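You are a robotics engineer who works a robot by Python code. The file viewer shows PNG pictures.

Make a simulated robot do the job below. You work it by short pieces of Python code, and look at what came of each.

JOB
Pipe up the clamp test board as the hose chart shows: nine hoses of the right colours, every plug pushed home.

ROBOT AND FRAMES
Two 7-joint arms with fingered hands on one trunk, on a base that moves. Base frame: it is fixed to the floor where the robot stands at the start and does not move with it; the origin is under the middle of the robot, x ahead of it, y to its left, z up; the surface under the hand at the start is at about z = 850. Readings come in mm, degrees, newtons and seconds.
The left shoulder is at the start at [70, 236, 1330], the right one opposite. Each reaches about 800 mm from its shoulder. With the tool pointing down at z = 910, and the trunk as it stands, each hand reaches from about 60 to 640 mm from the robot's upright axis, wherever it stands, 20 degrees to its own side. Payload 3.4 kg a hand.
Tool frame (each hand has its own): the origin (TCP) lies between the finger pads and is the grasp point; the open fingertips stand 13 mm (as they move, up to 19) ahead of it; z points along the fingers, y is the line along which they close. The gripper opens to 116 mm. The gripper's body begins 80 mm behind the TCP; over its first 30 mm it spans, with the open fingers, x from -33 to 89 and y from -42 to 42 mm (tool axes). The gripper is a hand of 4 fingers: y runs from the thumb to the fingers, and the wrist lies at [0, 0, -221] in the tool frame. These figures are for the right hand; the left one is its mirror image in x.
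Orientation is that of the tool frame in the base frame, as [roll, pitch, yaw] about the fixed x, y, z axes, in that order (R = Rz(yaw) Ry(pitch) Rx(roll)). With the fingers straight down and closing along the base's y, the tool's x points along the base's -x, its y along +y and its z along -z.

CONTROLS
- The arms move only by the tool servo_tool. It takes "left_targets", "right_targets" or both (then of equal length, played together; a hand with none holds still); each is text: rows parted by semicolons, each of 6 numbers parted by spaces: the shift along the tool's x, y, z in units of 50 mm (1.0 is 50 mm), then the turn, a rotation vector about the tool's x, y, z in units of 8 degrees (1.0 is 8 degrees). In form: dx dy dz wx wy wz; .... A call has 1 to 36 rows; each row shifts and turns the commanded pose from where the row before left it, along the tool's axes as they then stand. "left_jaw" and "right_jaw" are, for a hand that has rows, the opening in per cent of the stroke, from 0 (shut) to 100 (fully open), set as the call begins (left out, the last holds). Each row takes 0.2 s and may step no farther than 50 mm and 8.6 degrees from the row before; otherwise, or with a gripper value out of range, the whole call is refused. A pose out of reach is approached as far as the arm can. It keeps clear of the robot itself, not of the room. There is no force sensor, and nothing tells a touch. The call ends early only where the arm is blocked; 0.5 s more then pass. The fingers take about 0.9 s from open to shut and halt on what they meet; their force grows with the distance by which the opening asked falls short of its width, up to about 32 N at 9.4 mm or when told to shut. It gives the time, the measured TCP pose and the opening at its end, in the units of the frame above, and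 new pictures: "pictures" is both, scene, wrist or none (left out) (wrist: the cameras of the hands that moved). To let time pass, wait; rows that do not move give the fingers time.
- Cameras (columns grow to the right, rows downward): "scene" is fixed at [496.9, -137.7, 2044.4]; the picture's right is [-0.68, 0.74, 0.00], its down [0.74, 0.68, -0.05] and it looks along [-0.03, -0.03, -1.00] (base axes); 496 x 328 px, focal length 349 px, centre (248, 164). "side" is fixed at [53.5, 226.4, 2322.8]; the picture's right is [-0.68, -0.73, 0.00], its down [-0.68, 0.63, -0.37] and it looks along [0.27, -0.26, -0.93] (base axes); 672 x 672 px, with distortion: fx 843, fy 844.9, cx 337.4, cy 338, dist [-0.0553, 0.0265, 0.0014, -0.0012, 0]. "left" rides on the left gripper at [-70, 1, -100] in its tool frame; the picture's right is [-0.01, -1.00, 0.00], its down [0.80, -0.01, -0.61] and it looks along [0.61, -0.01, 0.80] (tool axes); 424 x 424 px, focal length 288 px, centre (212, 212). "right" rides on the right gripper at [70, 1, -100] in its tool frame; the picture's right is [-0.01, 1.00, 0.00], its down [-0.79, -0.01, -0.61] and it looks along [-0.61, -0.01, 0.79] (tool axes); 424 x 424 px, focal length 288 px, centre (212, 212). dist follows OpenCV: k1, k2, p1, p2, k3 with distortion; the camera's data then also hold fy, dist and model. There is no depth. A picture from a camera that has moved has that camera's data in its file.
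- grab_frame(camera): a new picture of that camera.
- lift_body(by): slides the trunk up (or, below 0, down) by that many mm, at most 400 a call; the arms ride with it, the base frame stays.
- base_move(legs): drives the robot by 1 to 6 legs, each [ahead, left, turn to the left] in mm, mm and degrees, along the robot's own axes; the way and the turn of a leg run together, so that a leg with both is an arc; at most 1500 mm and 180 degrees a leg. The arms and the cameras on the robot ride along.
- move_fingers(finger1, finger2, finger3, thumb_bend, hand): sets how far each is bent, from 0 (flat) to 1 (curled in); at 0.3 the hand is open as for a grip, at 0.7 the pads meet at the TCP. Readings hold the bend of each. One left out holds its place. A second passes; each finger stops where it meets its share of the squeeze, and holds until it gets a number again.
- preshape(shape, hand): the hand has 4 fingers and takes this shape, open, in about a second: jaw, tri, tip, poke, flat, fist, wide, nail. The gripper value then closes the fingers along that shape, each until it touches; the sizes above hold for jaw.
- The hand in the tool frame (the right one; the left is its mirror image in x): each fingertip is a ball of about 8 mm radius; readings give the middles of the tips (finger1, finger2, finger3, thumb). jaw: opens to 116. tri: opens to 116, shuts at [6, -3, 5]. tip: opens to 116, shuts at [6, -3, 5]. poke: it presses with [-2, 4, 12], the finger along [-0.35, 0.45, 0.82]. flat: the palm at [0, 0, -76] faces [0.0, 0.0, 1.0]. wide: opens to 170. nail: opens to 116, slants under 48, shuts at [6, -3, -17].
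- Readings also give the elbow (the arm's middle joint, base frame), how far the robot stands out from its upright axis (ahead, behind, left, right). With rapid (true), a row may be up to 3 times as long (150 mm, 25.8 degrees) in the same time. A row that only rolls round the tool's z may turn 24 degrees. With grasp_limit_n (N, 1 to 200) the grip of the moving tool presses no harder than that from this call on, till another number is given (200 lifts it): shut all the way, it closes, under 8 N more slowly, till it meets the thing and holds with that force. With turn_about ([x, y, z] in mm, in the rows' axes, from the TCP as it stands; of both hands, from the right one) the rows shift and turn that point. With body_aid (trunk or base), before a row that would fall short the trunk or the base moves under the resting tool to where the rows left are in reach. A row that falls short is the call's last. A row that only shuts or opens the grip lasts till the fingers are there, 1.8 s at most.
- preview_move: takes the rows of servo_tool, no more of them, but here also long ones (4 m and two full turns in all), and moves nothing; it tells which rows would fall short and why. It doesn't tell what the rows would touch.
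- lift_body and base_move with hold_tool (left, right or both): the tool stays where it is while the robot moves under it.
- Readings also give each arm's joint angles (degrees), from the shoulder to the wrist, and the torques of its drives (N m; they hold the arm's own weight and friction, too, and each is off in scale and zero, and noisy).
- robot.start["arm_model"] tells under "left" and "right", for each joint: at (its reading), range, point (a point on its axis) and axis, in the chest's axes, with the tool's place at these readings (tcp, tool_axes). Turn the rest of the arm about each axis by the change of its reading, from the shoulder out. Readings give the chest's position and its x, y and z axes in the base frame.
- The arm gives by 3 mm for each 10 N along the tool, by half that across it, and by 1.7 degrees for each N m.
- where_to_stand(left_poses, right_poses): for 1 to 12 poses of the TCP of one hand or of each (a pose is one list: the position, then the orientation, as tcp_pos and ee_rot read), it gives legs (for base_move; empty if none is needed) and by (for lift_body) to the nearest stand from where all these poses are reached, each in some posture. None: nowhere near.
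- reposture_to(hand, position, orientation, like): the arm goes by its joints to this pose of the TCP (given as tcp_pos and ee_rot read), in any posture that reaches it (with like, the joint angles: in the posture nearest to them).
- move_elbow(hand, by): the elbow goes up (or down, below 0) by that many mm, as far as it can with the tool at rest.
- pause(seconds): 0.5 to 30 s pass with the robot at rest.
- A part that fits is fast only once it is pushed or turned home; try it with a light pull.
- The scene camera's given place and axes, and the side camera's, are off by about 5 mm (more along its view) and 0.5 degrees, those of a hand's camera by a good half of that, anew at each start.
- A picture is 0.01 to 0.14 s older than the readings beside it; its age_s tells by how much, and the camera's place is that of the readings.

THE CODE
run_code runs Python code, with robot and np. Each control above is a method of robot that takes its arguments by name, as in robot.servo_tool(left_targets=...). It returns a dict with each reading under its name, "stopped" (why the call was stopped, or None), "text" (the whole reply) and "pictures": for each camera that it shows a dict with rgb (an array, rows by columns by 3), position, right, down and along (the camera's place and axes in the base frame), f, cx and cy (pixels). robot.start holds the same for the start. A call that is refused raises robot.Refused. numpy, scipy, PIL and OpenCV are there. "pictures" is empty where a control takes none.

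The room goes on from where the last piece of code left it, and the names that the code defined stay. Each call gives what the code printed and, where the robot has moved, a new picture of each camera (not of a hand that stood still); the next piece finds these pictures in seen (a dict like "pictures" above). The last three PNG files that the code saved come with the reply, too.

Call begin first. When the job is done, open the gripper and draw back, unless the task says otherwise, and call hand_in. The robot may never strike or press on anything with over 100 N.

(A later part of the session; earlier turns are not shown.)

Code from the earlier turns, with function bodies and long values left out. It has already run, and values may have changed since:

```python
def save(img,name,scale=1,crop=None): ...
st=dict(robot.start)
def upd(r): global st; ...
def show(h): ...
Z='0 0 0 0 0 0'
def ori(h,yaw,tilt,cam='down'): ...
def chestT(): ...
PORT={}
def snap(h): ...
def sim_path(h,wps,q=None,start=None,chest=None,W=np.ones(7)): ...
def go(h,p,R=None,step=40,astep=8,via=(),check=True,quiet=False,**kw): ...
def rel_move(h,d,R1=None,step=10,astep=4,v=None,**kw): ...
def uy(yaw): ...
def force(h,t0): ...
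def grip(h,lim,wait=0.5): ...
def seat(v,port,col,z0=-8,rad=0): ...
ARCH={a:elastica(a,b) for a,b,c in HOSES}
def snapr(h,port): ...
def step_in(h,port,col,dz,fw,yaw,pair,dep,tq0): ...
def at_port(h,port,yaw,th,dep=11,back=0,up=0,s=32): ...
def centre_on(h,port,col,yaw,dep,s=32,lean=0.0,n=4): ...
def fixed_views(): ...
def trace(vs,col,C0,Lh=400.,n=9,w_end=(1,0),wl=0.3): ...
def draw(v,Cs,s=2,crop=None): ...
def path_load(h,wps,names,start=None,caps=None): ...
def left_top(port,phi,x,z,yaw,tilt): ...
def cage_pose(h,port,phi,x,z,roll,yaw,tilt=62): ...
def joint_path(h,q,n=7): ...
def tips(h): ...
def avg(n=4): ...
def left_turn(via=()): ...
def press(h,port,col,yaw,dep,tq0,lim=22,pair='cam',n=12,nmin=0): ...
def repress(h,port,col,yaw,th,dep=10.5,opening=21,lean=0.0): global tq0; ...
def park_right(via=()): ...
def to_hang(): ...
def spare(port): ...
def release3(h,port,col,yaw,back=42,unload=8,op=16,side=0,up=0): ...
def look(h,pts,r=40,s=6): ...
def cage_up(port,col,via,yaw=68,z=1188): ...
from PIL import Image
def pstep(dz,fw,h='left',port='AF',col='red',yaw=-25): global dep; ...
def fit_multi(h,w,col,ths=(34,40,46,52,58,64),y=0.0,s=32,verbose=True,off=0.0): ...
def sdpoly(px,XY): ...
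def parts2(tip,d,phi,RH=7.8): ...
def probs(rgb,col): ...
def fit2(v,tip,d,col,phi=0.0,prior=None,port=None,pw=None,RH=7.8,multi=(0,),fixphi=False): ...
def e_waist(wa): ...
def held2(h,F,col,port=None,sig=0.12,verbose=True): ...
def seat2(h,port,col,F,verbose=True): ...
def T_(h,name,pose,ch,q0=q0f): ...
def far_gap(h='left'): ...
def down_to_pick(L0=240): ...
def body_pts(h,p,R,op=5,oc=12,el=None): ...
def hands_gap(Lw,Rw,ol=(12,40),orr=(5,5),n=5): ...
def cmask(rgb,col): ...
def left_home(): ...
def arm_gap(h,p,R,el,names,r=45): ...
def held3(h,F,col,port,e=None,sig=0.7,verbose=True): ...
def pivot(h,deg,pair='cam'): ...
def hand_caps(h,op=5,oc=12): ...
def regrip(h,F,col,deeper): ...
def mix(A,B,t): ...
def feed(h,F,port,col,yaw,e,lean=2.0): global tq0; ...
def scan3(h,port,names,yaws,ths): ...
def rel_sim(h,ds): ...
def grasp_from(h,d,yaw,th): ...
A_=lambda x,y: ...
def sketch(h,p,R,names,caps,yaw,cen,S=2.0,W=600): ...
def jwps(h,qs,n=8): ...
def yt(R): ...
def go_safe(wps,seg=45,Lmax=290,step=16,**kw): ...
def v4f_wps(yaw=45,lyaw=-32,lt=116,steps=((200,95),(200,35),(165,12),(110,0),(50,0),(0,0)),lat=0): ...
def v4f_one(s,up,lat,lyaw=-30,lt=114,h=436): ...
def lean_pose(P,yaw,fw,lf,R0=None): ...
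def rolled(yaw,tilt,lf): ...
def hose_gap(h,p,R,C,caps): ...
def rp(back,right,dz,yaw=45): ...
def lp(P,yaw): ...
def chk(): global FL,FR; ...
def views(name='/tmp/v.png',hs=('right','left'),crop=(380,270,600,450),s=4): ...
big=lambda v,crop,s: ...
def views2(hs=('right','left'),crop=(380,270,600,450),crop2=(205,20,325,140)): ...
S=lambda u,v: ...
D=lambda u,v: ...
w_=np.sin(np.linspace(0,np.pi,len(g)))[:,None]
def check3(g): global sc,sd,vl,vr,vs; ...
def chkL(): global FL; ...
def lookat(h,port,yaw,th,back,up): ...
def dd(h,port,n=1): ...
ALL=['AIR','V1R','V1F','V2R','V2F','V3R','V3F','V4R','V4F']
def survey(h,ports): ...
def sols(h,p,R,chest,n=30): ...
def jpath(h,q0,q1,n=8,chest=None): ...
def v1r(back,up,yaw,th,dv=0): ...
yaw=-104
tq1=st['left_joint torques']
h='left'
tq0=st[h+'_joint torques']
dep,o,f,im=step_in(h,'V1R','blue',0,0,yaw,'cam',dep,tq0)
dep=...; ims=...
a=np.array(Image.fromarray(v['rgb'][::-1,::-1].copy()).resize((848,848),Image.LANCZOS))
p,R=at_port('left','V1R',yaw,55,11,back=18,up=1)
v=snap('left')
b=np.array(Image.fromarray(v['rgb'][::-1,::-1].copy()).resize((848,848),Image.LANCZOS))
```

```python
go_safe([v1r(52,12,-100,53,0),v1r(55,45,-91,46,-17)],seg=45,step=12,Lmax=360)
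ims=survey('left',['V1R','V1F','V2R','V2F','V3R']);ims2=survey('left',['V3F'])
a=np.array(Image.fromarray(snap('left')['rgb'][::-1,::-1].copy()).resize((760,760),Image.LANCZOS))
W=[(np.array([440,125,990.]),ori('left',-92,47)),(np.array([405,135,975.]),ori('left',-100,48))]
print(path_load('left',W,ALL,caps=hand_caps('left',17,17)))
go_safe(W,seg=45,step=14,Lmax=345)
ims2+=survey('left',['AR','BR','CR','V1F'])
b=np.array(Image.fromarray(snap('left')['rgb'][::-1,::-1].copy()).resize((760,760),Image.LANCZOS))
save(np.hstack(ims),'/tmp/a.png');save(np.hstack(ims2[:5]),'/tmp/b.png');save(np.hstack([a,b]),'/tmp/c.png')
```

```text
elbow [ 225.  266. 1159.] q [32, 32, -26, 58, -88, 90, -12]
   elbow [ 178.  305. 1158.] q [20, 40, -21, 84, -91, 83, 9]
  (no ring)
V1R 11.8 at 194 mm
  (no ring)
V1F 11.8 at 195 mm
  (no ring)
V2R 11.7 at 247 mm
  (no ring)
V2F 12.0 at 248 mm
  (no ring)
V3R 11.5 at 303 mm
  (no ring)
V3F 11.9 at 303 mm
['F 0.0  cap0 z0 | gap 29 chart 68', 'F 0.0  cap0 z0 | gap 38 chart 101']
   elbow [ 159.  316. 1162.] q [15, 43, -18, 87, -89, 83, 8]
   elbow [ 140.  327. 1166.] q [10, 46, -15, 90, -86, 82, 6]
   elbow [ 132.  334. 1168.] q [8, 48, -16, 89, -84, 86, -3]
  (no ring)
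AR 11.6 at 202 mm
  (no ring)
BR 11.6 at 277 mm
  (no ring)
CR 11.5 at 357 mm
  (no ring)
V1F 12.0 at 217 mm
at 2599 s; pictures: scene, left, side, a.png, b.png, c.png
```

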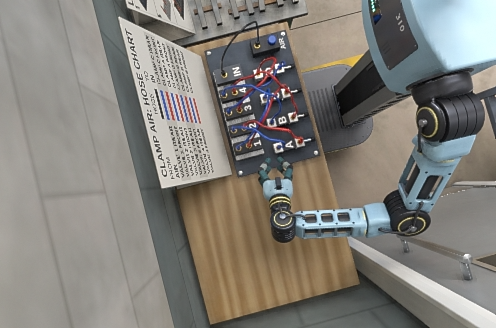

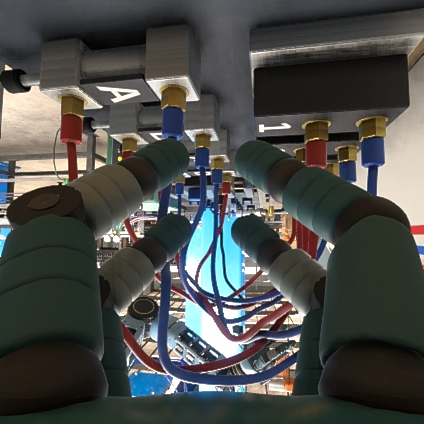

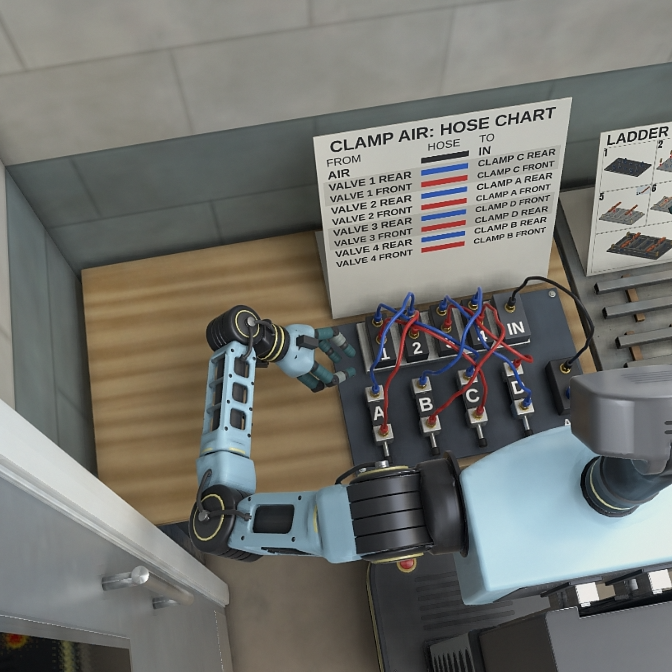

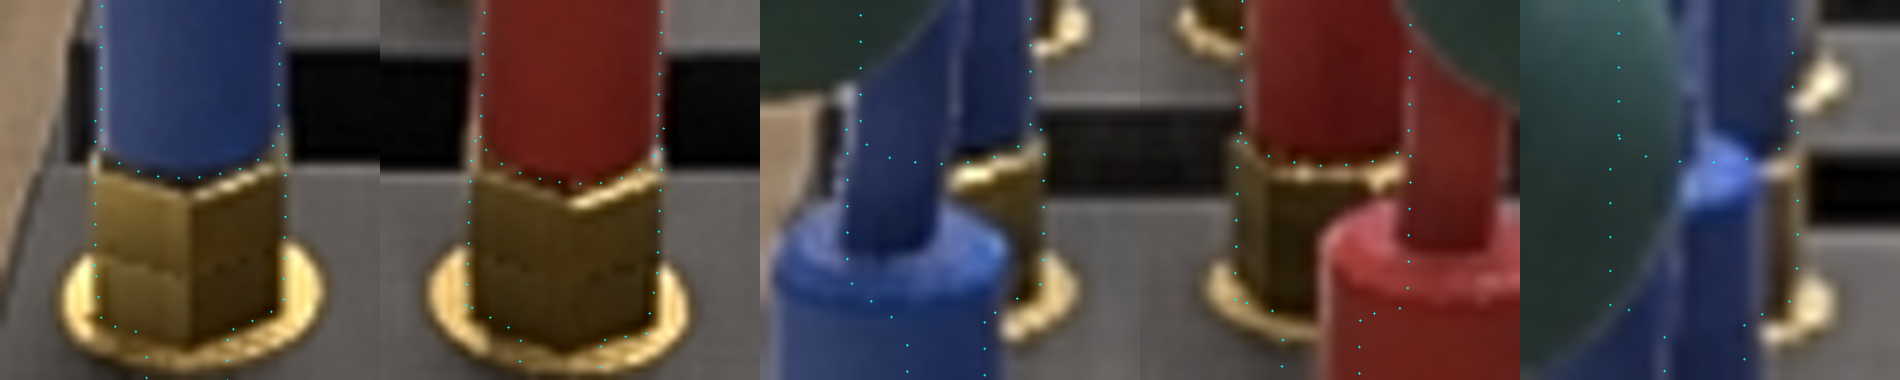

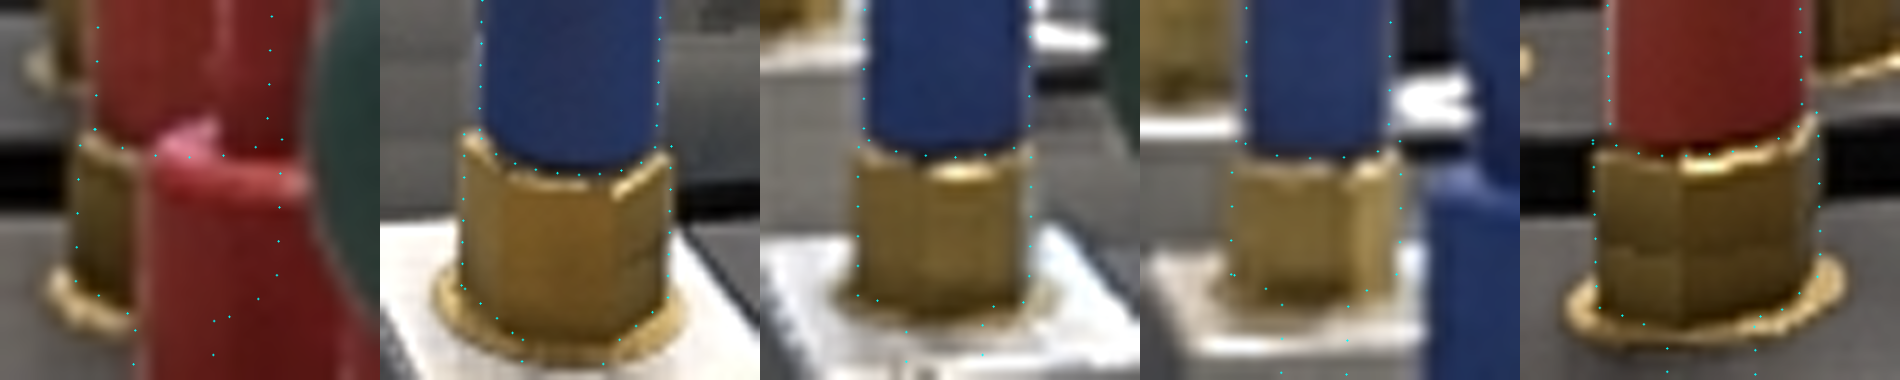

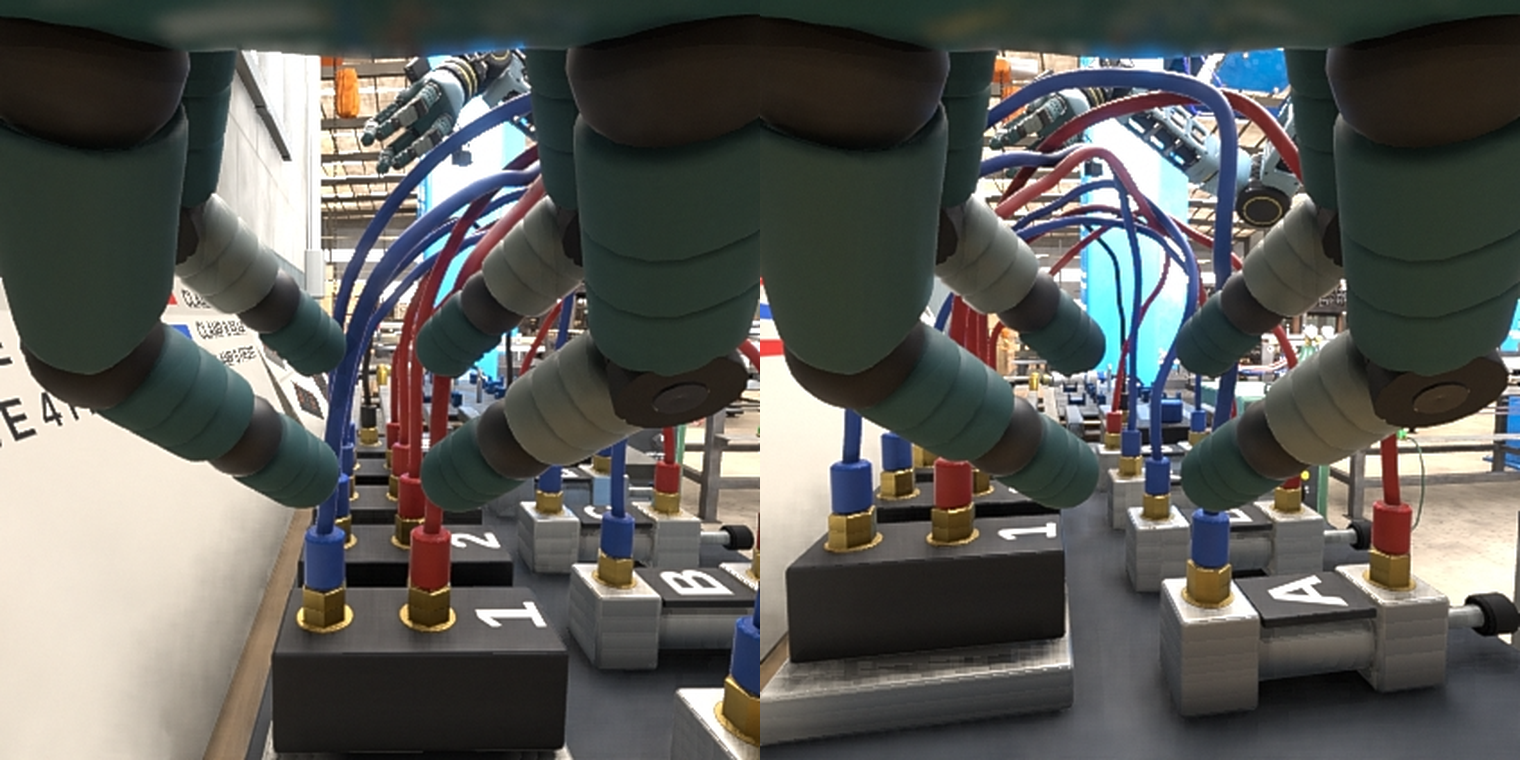

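```python
ims=survey('left',['V2R','V1R']);save(np.hstack(ims),'/tmp/a.png')
go_safe([(np.array([470,150,1030.]),ori('left',-88,50)),(np.array([510,170,1120.]),ori('left',-75,52))],seg=50,step=18,Lmax=325)
show('left');show('right')
ch=chestT()[0]
vs=fixed_views()
for port,y in (('IN',95),('IN',80),('AIR',90),('AIR',60)):
    p,R=at_port('right',port,y,48);print(port,y)
    for q,el,m in sols('right',p,R,ch)[:4]: print('   ',np.round(q).astype(int).tolist(),np.round(el).astype(int).tolist(),round(m))
    o=sim_path('right',[(np.array([p[0],-400,1100.]),R),at_port('right',port,y,48,back=60,up=30),(p,R)]);print('   servo',np.round(o[-1][0]).astype(int).tolist(),np.round(o[-1][1]).tolist(),max(e for _,_,e in o))
```

```text
(no ring)
V2R 11.7 at 280 mm
  (no ring)
V1R 12.0 at 225 mm
   elbow [ 140.  334. 1176.] q [11, 48, -14, 88, -82, 86, 2]
   lowered [ 141.  312. 1148.]
   elbow [ 159.  307. 1154.] q [14, 39, -4, 86, -90, 93, 8]
   elbow [ 161.  310. 1158.] q [15, 41, -2, 88, -89, 92, 14]
   elbow [ 164.  319. 1165.] q [16, 42, 0, 90, -88, 92, 19]
   elbow [ 171.  315. 1171.] q [18, 42, 3, 91, -88, 92, 25]
left T [ 508.2  169.  1120.5] x [0.16, -0.59, 0.79] z [0.21, -0.76, -0.61] w 17.6 q [18.2, 42.1, 2.6, 91.1, -88.5, 91.6, 25.2] elb [ 170.5  314.9 1170.8]
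right T [ 469.8 -411.9 1206.2] x [-0.51, -0.42, -0.75] z [0.57, 0.48, -0.67] w 10.0 q [-10.6, 62.5, 25.5, 123.1, -91.0, 69.3, 70.4] elb [  67.4 -582.4 1232.2]
IN 95
    [56, 39, -85, 73, -57, 52, 2] [258, -489, 1225] 62
    [52, 38, -78, 73, -63, 55, 4] [251, -487, 1213] 60
    [47, 37, -70, 73, -69, 58, 6] [243, -483, 1199] 57
    [59, 39, -90, 73, -53, 50, 0] [264, -489, 1234] 57
   servo [29, 26, -36, 73, -96, 75, 8] [210.0, -443.0, 1142.0] 2.9907984690172215e-05
IN 80
    [37, 42, -62, 85, -82, 47, 24] [209, -503, 1185] 59
    [35, 41, -58, 85, -84, 49, 24] [205, -499, 1178] 59
    [57, 46, -91, 85, -60, 34, 17] [243, -514, 1237] 56
    [19, 28, -31, 85, -104, 65, 23] [172, -452, 1125] 50
   servo [21, 30, -34, 85, -101, 63, 24] [175.0, -460.0, 1130.0] 2.8249903049076124e-05
AIR 90
    [51, 67, -94, 104, -55, 36, -2] [165, -579, 1266] 40
    [49, 67, -92, 104, -56, 36, -1] [163, -579, 1264] 40
    [39, 67, -80, 104, -62, 39, 2] [151, -578, 1251] 40
    [35, 67, -75, 104, -64, 41, 3] [146, -577, 1245] 40
   servo [-7, 39, -14, 104, -97, 73, 10] [65.0, -504.0, 1134.0] 1.3347736019647879e-05
AIR 60
    [52, 73, -105, 119, 50, -6, -91] [141, -592, 1281] 25
    [56, 73, -110, 119, 42, -5, -82] [146, -591, 1285] 25
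    [38, 74, -89, 119, 63, -9, -107] [127, -592, 1270] 25
    [36, 74, -87, 119, -116, 9, 72] [125, -592, 1269] 25
   servo [-27, 27, -2, 119, -117, 58, 31] [-20.0, -460.0, 1122.0] 4.88126241441309e-06
at 2604 s; pictures: scene, left, side, a.png
```

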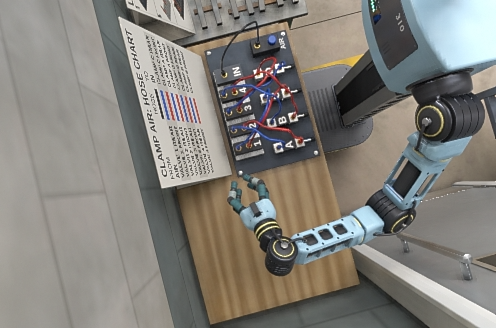

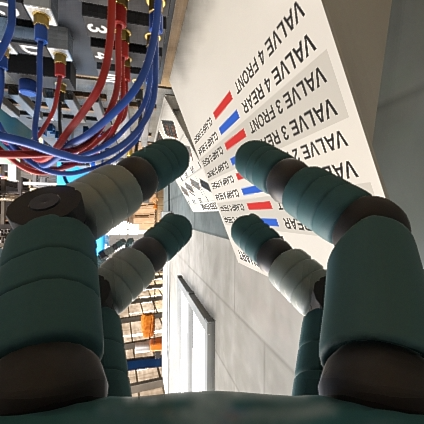

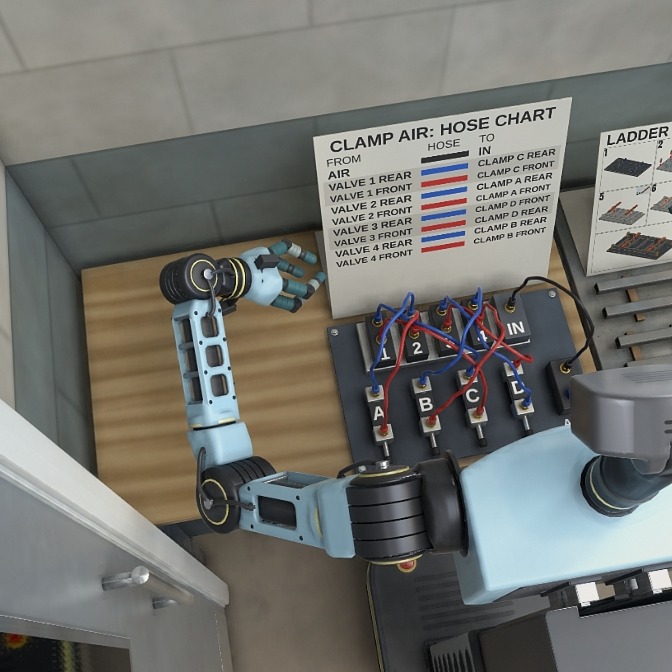

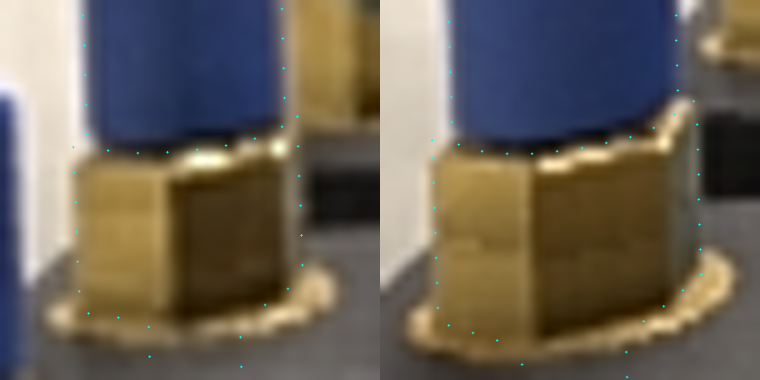

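```python
g=np.array(ARCH['AIR'])+w_*[6,-6,0]
vs=fixed_views();C=trace(vs,'black',g,w_end=(1,1),n=10);print(np.round(C[::4]).astype(int).tolist())
save(np.hstack([draw(vs[1],[C],6,(205,10,335,130)),draw(vs[0],[C],4,(450,250,630,430))]),'/tmp/b.png')
ARCH['AIR']=C
yaw=98
W=[(np.array([480,-380,1130.]),ori('right',80,48)),(np.array([490,-320,1030.]),ori('right',yaw,48)),at_port('right','IN',yaw,48,back=58,up=24)]
cR=hand_caps('right',20,20)
print(path_load('right',W+[at_port('right','IN',yaw,48,back=35,up=4),at_port('right','IN',yaw,48)],ALL,caps=cR))
go('right',*W[-1],via=W[:-1],step=20,astep=5,right_jaw=21,grasp_limit_n=200)
ims=survey('right',['IN','V4F','V4R','V3F','V3R']);save(np.hstack(ims),'/tmp/a.png');show('right');show('left')
```

```text
[[354, -267, 931], [351, -269, 971], [355, -277, 1011], [357, -267, 1048], [367, -257, 1085], [397, -249, 1101], [434, -231, 1089], [463, -214, 1064], [479, -203, 1027], [483, -193, 984], [484, -194, 941]]
['F 0.0  cap0 z0 | gap 99 chart 114', 'F 0.0  cap0 z0 | gap 84 chart 57', 'F 0.0  cap0 z0 | gap 28 chart 36', 'F 0.0  cap0 z0 | gap 11 chart 32', 'F 0.0  cap0 z0 | gap 4 chart 33']
IN 10.4 at 185 mm
  (no ring)
V4F 11.7 at 246 mm
  (no ring)
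V4R 11.6 at 244 mm
  (no ring)
V3F 11.8 at 303 mm
  (no ring)
V3R 10.0 at 301 mm
right T [ 486.7 -242.7  974.6] x [0.09, -0.66, -0.74] z [-0.1, 0.74, -0.67] w 23.9 q [31.4, 32.2, -34.3, 72.4, -90.0, 81.8, 3.2] elb [ 214.5 -468.6 1160.9]
left T [ 509.2  171.3 1120. ] x [0.16, -0.59, 0.79] z [0.21, -0.76, -0.61] w 17.6 q [18.0, 42.1, 2.8, 91.4, -88.5, 91.6, 25.3] elb [ 170.5  314.9 1170.8]
at 2609 s; pictures: scene, right, side, b.png, a.png
```

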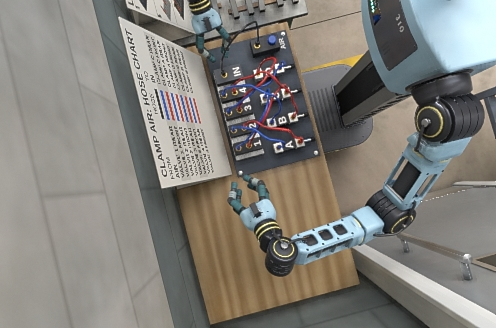

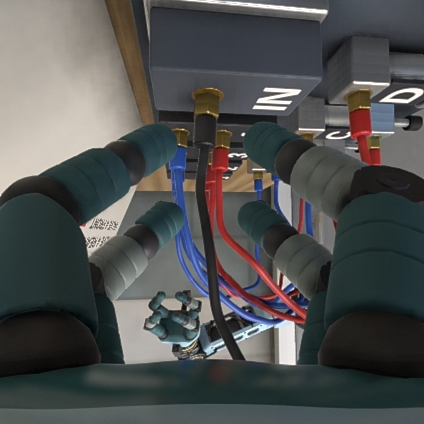

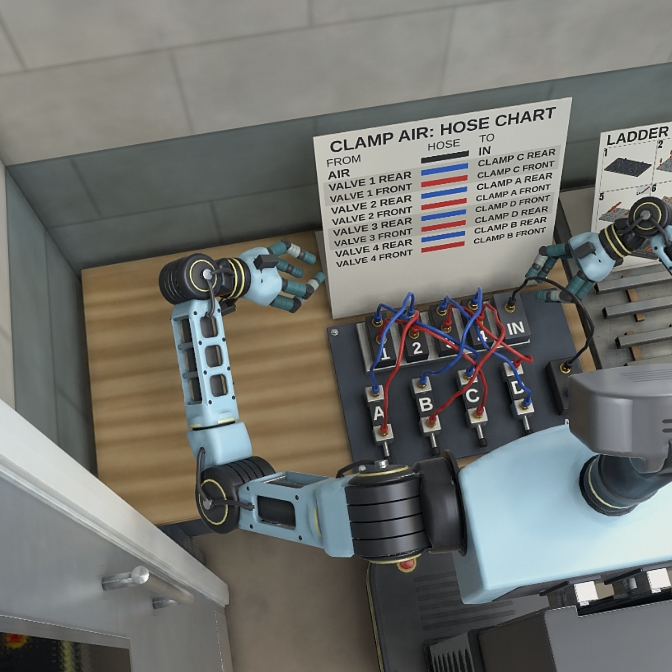

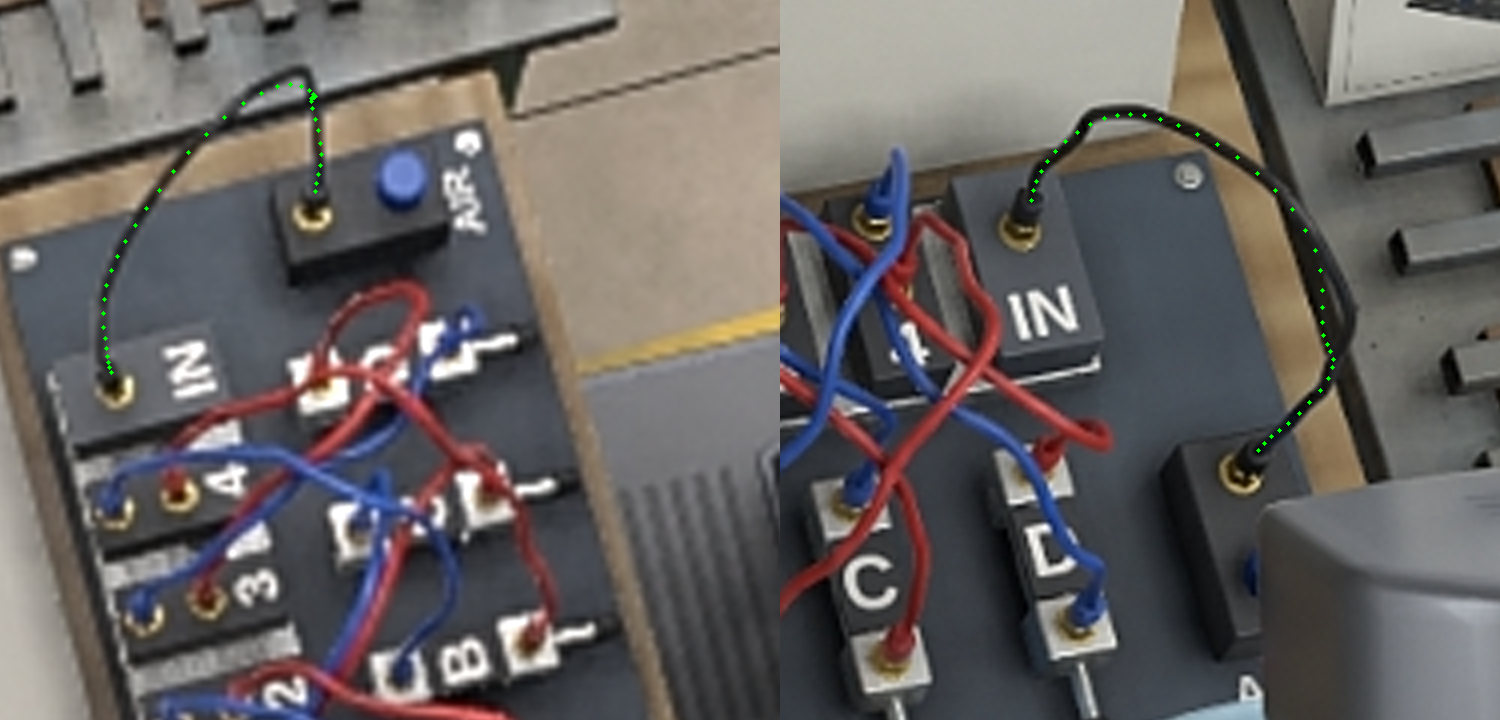

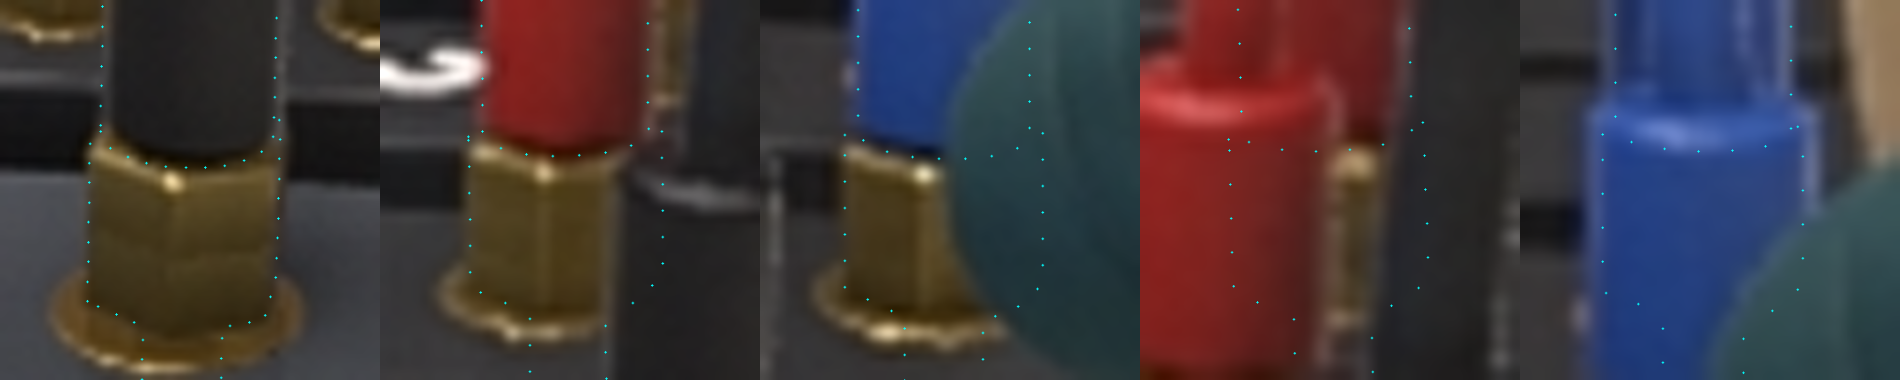

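```python
go('right',*at_port('right','IN',yaw,48,10.4,back=16),via=[at_port('right','IN',yaw,48,10.4,back=40,up=3)],step=8)
v=snapr('right','IN');print(v['ring'],(PORT['IN']+[0,0,21]-v['p'])@v['R'])
dep,ims=repress('right','IN','black',yaw,48,dep=10.4)
save(np.hstack(ims),'/tmp/a.png');show('right')
```

```text
[-0.3 -0.8] [ 8.9  2.8 15.4]
  centre: fwd 2.2 left -1.0 up -0.1 dep 10.5 [0.  0.5]
  centre: fwd 0.3 left 0.0 up 0.3 dep 10.8 [-0.8 -1.5]
  grip 5 [0.67, 0.71, 0.71, 0.66] [[18.7, 12.2, 4.3], [-19.4, 5.1, 4.6], [-18.8, -6.7, 3.6], [18.0, -13.5, 4.1]]
  grip 14 [0.68, 0.72, 0.71, 0.66] [[18.7, 12.2, 4.3], [-19.0, 4.9, 3.3], [-19.4, -5.4, 2.2], [17.6, -11.9, 4.1]]
  depth 10.6 F [ 0.   0.5 -1. ] gap 24.1   in hand: s 33.1  beyond pads 0.8  y -0.0  th 48.1  side lean 0.5  width 7.4 sc []
  depth 10.9 F [-1.1 -0.6  3.8] gap 22.9   in hand: s 32.4  beyond pads 0.0  y -0.4  th 48.4  side lean 0.4  width 7.1 sc []
  depth 10.6 F [-0.7 -0.4  7.7] gap 22.9   in hand: s 31.6  beyond pads -0.4  y 0.1  th 47.7  side lean 0.8  width 7.4 sc []
  depth 11.2 F [-0.7 -0.9 11.3] gap 22.9   in hand: s 30.7  beyond pads 0.3  y 0.1  th 48.5  side lean 0.9  width 7.5 sc []
  depth 11.0 F [ 0.  -1.  15.1] gap 21.3   in hand: s 29.7  beyond pads 0.5  y -0.3  th 48.2  side lean 0.2  width 7.5 sc []
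  depth 11.2 F [ 0.1 -1.5 19.3] gap 22.4   in hand: s 29.8  beyond pads 0.8  y 0.1  th 48.4  side lean 0.1  width 8.1 sc []
right T [ 482.2 -185.   945.2] x [0.09, -0.66, -0.74] z [-0.11, 0.73, -0.67] w 8.1 q [31.3, 24.6, -37.2, 68.4, -94.8, 77.4, 3.8] elb [ 216.6 -433.6 1145.2]
at 2620 s; pictures: scene, right, side, a.png
```

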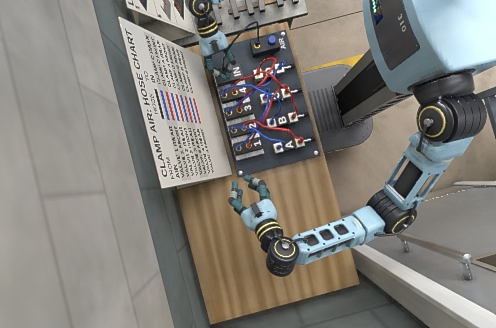

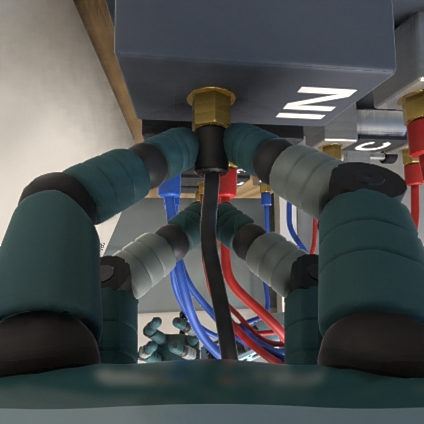

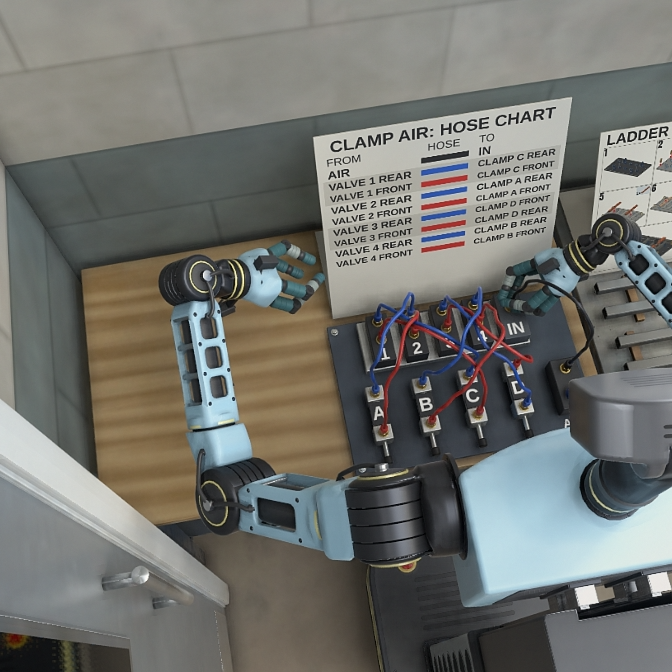

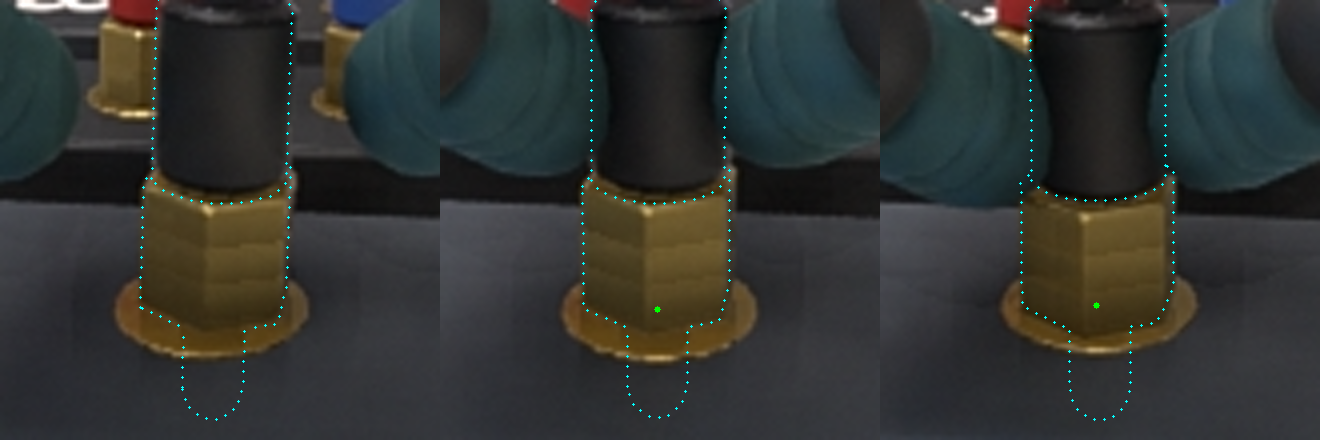

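```python
release3('right','IN','black',yaw,back=48,unload=6,op=21,up=6)
go('right',*at_port('right','IN',yaw,48,back=58,up=24),step=10)
ims=survey('right',['IN'])
W=[(np.array([500,-270,985.]),ori('right',95,48))]
print(path_load('right',W,ALL,caps=cR))
go('right',*W[0],step=12)
ims+=survey('right',['V3F','V3R','V4F','V4R']);save(np.hstack(ims),'/tmp/a.png')
save(snap('right')['rgb'][::-1,::-1].copy(),'/tmp/b.png',2)
```

```text
open [[19.3, 21.2, 5.2], [-19.2, 19.2, 5.7], [-18.7, -18.8, 4.4], [18.4, -19.7, 4.7]]
IN 12.0 at 184 mm
['F 0.0  cap0 z0 | gap 34 chart 33']
  (no ring)
V3F 10.4 at 334 mm
  (no ring)
V3R 10.9 at 331 mm
  (no ring)
V4F 11.5 at 277 mm
  (no ring)
V4R 11.6 at 274 mm
at 2626 s; pictures: scene, right, side, a.png, b.png
```

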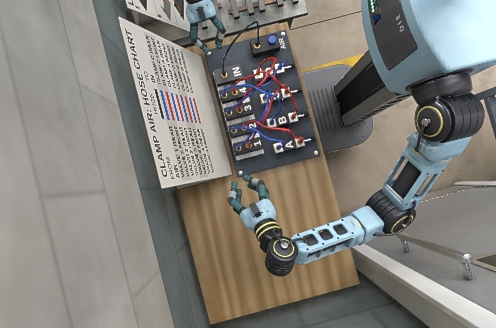

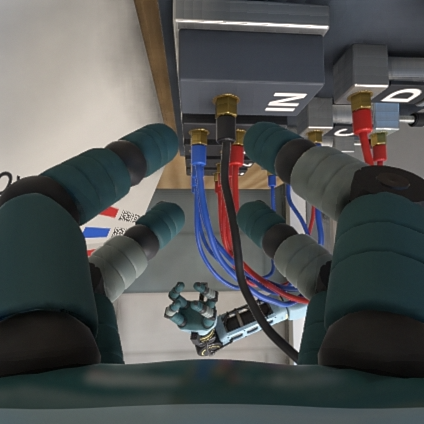

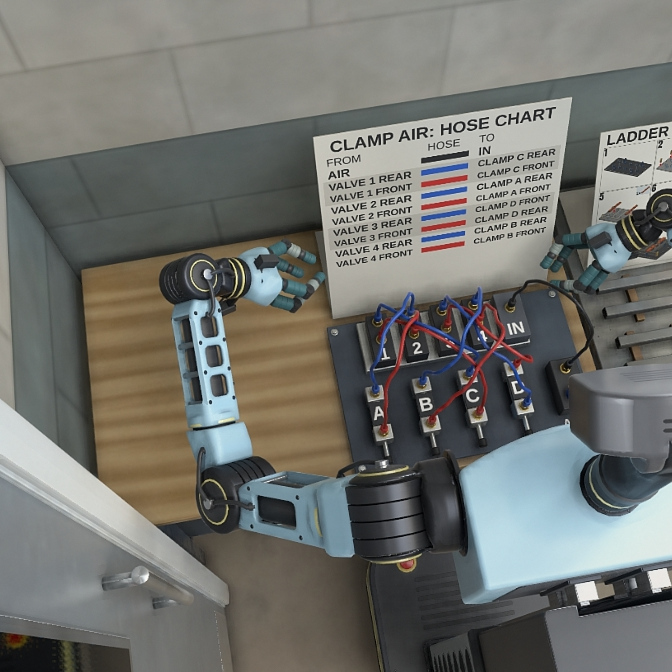

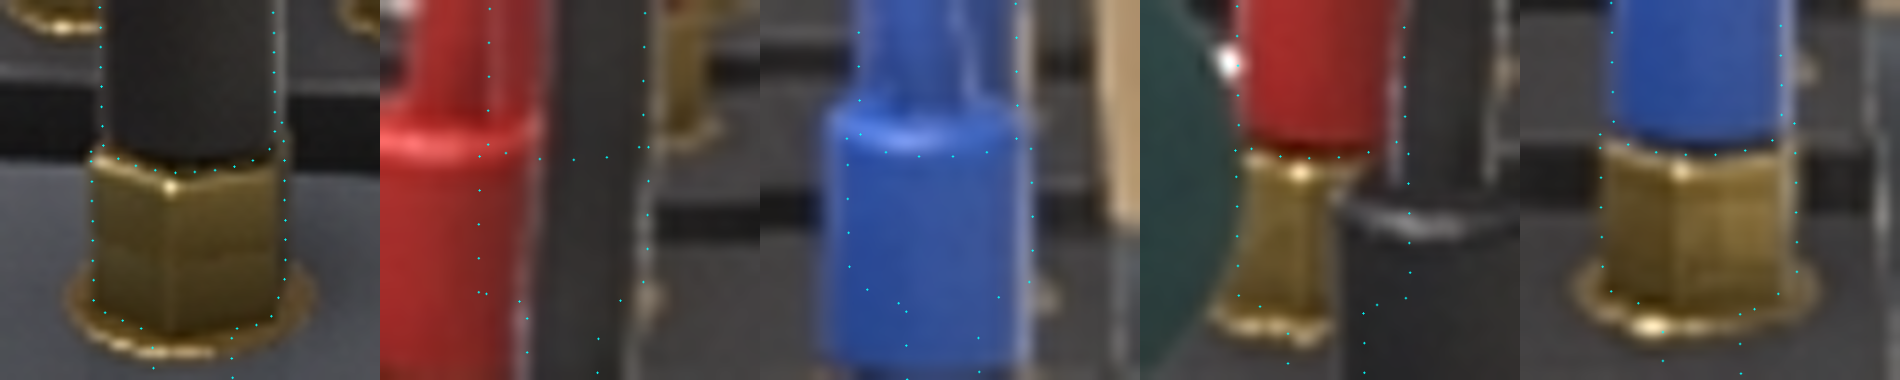

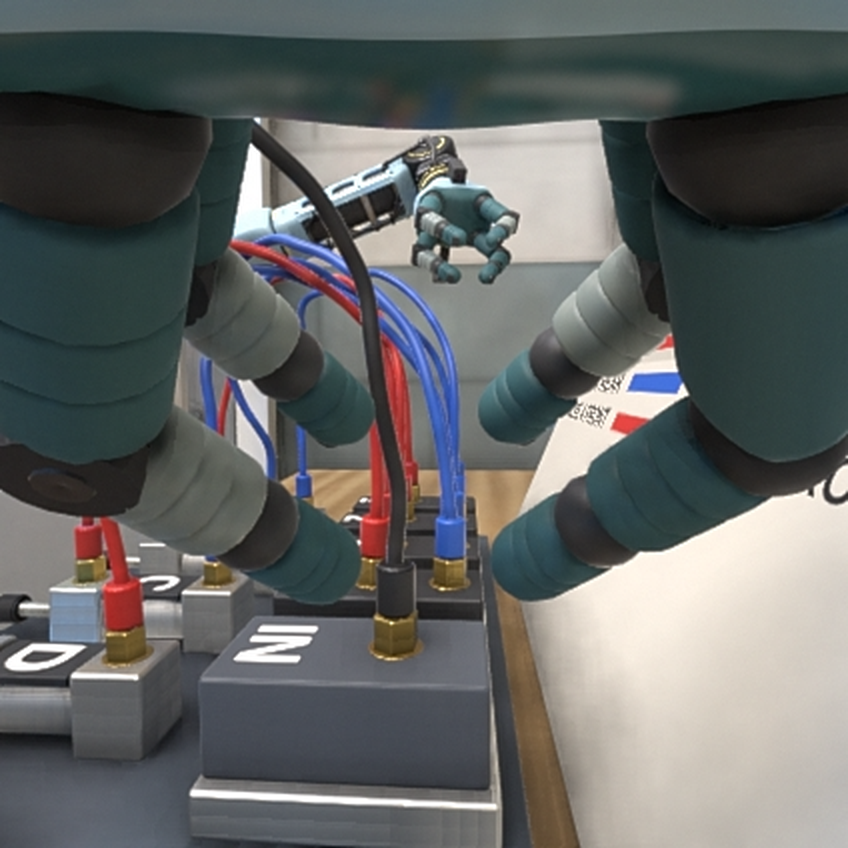

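```python
yaw=92
W=[(np.array([480,-345,1015.]),ori('right',95,46)),(np.array([365,-355,1010.]),ori('right',yaw,45)),at_port('right','AIR',yaw,45,back=58,up=24)]
print(path_load('right',W+[at_port('right','AIR',yaw,45,back=35,up=4),at_port('right','AIR',yaw,45)],ALL,caps=cR))
p,R=at_port('right','AIR',yaw,45,15);K=np.array([304,-268,908.]);X=(K-p)@R
print('knob gap',min(np.linalg.norm(X-a-np.clip((X-a)@(b-a)/((b-a)@(b-a)),0,1)*(b-a))-r for a,b,r in cR)-14)
go('right',*W[-1],via=W[:-1],step=20,astep=5)
ims=survey('right',['AIR','DR','DF','V4F','V3F']);save(np.hstack(ims),'/tmp/a.png');show('right')
save(snap('right')['rgb'][::-1,::-1].copy(),'/tmp/b.png',2)
```

```text
['F 0.0  cap0 z0 | gap 57 chart 36', 'F 0.0  cap0 z0 | gap 51 chart 72', 'F 0.0  cap0 z0 | gap 21 chart 161', 'F 0.0  cap0 z0 | gap 8 chart 154', 'F 0.0  cap0 z0 | gap 4 chart 154']
knob gap 7.352156496373887
  (no ring)
AIR 10.9 at 185 mm
  (no ring)
DR 11.9 at 271 mm
  (no ring)
DF 11.7 at 276 mm
  (no ring)
V4F 11.0 at 327 mm
  (no ring)
V3F 11.9 at 383 mm
right T [ 356.8 -313.4  962. ] x [0.02, -0.7, -0.71] z [-0.02, 0.71, -0.7] w 24.4 q [-5.4, 56.2, -17.3, 105.0, -83.3, 68.8, 6.4] elb [  76.3 -556.9 1191.1]
at 2629 s; pictures: scene, right, side, a.png, b.png
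```

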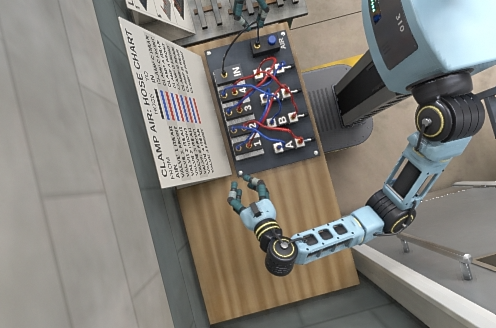

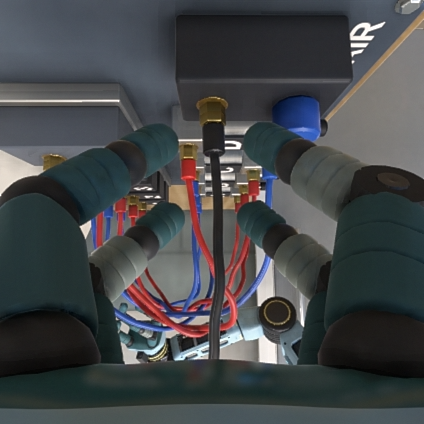

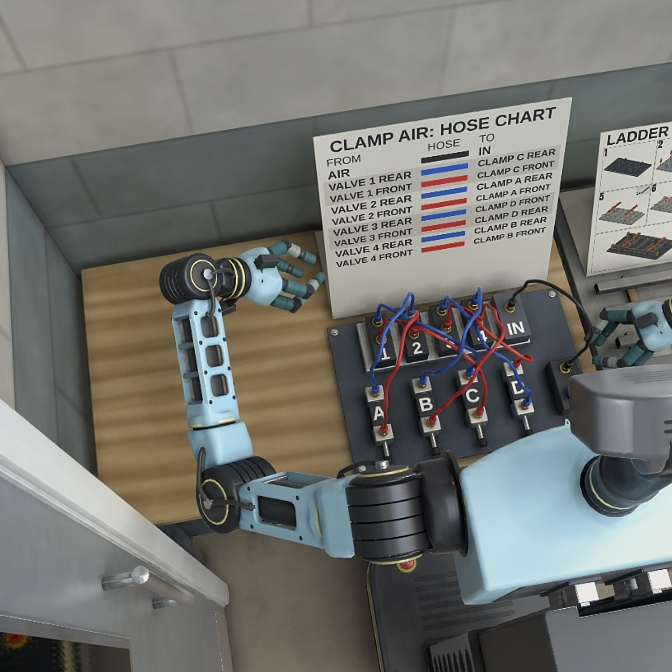

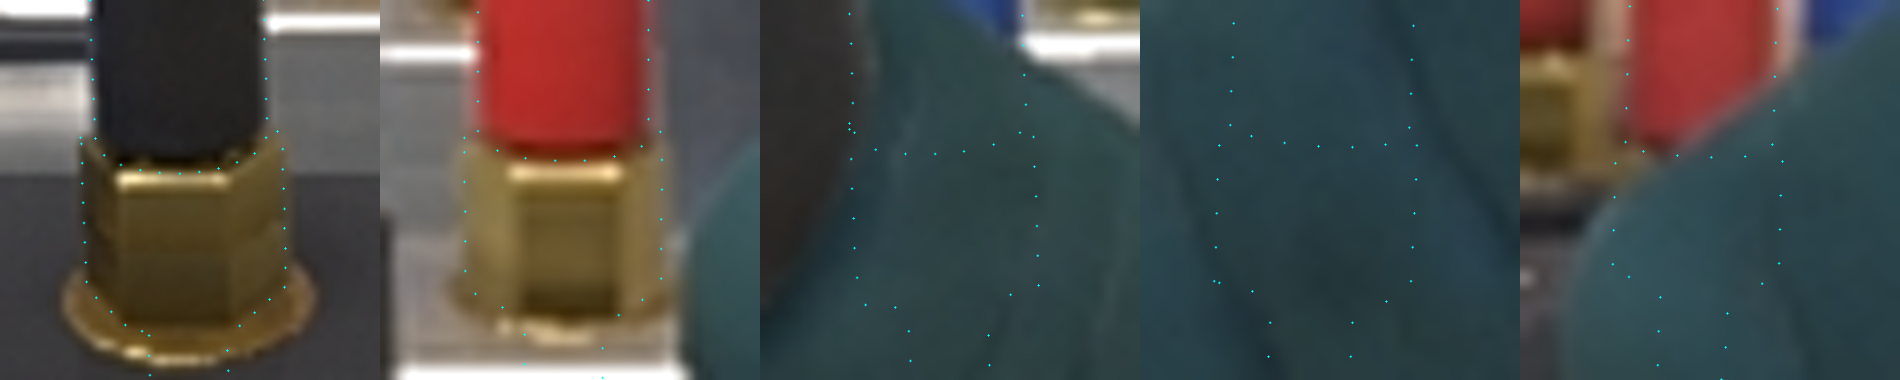

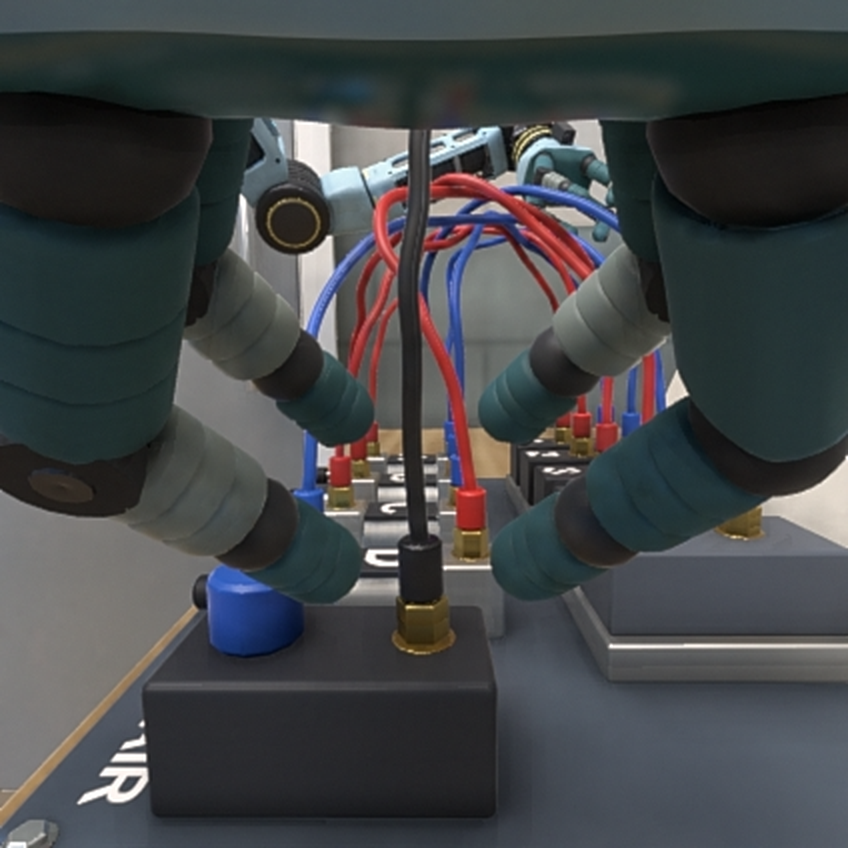

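```python
yaw=102;th=43
c16=hand_caps('right',17,17)
def knob_gap(p,R,cp):
    K=np.array([[304+14*np.cos(a),-268+14*np.sin(a),918.] for a in np.linspace(0,2*np.pi,24)]+[[304,-268,918.]]);X=(K-p)@R
    return min((np.linalg.norm(X-a-np.clip((X-a)@(b-a)/((b-a)@(b-a)),0,1)[:,None]*(b-a),axis=1)-r).min() for a,b,r in cp)
print([round(knob_gap(*at_port('right','AIR',yaw,th,d,back=b),c16),1) for d,b in ((11,30),(11,15),(11,0),(15,0))])
print(path_load('right',[at_port('right','AIR',yaw,th,back=40,up=3),at_port('right','AIR',yaw,th)],ALL,caps=c16))
go('right',*at_port('right','AIR',yaw,th,10.9,back=42,up=4),step=10,right_jaw=16,grasp_limit_n=200)
v=snapr('right','AIR');e=(PORT['AIR']+[0,0,21]-v['p'])@v['R'];print(v['ring'],e,st['right_fingertips'])
a=v['rgb'][::-1,::-1]
go('right',*at_port('right','AIR',yaw,th,10.9,back=16),step=8)
v=snapr('right','AIR');e=(PORT['AIR']+[0,0,21]-v['p'])@v['R'];print(v['ring'],e)
save(np.hstack([a,v['rgb'][::-1,::-1]]),'/tmp/b.png',2)
```

```text
[np.float64(27.5), np.float64(18.4), np.float64(11.0), np.float64(9.2)]
['F 0.0  cap0 z0 | gap 8 chart 146', 'F 10.4 AIR cap0 z920 | gap 0 chart 147']
None [-8.6 -0.9 37.2] [[18.6, 16.9, 4.4], [-19.3, 16.2, 4.5], [-18.8, -17.7, 4.0], [18.2, -17.3, 4.0]]
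[-0.5  0.1] [ 6.9 -0.1 13.9]
at 2632 s; pictures: scene, right, side, b.png
```

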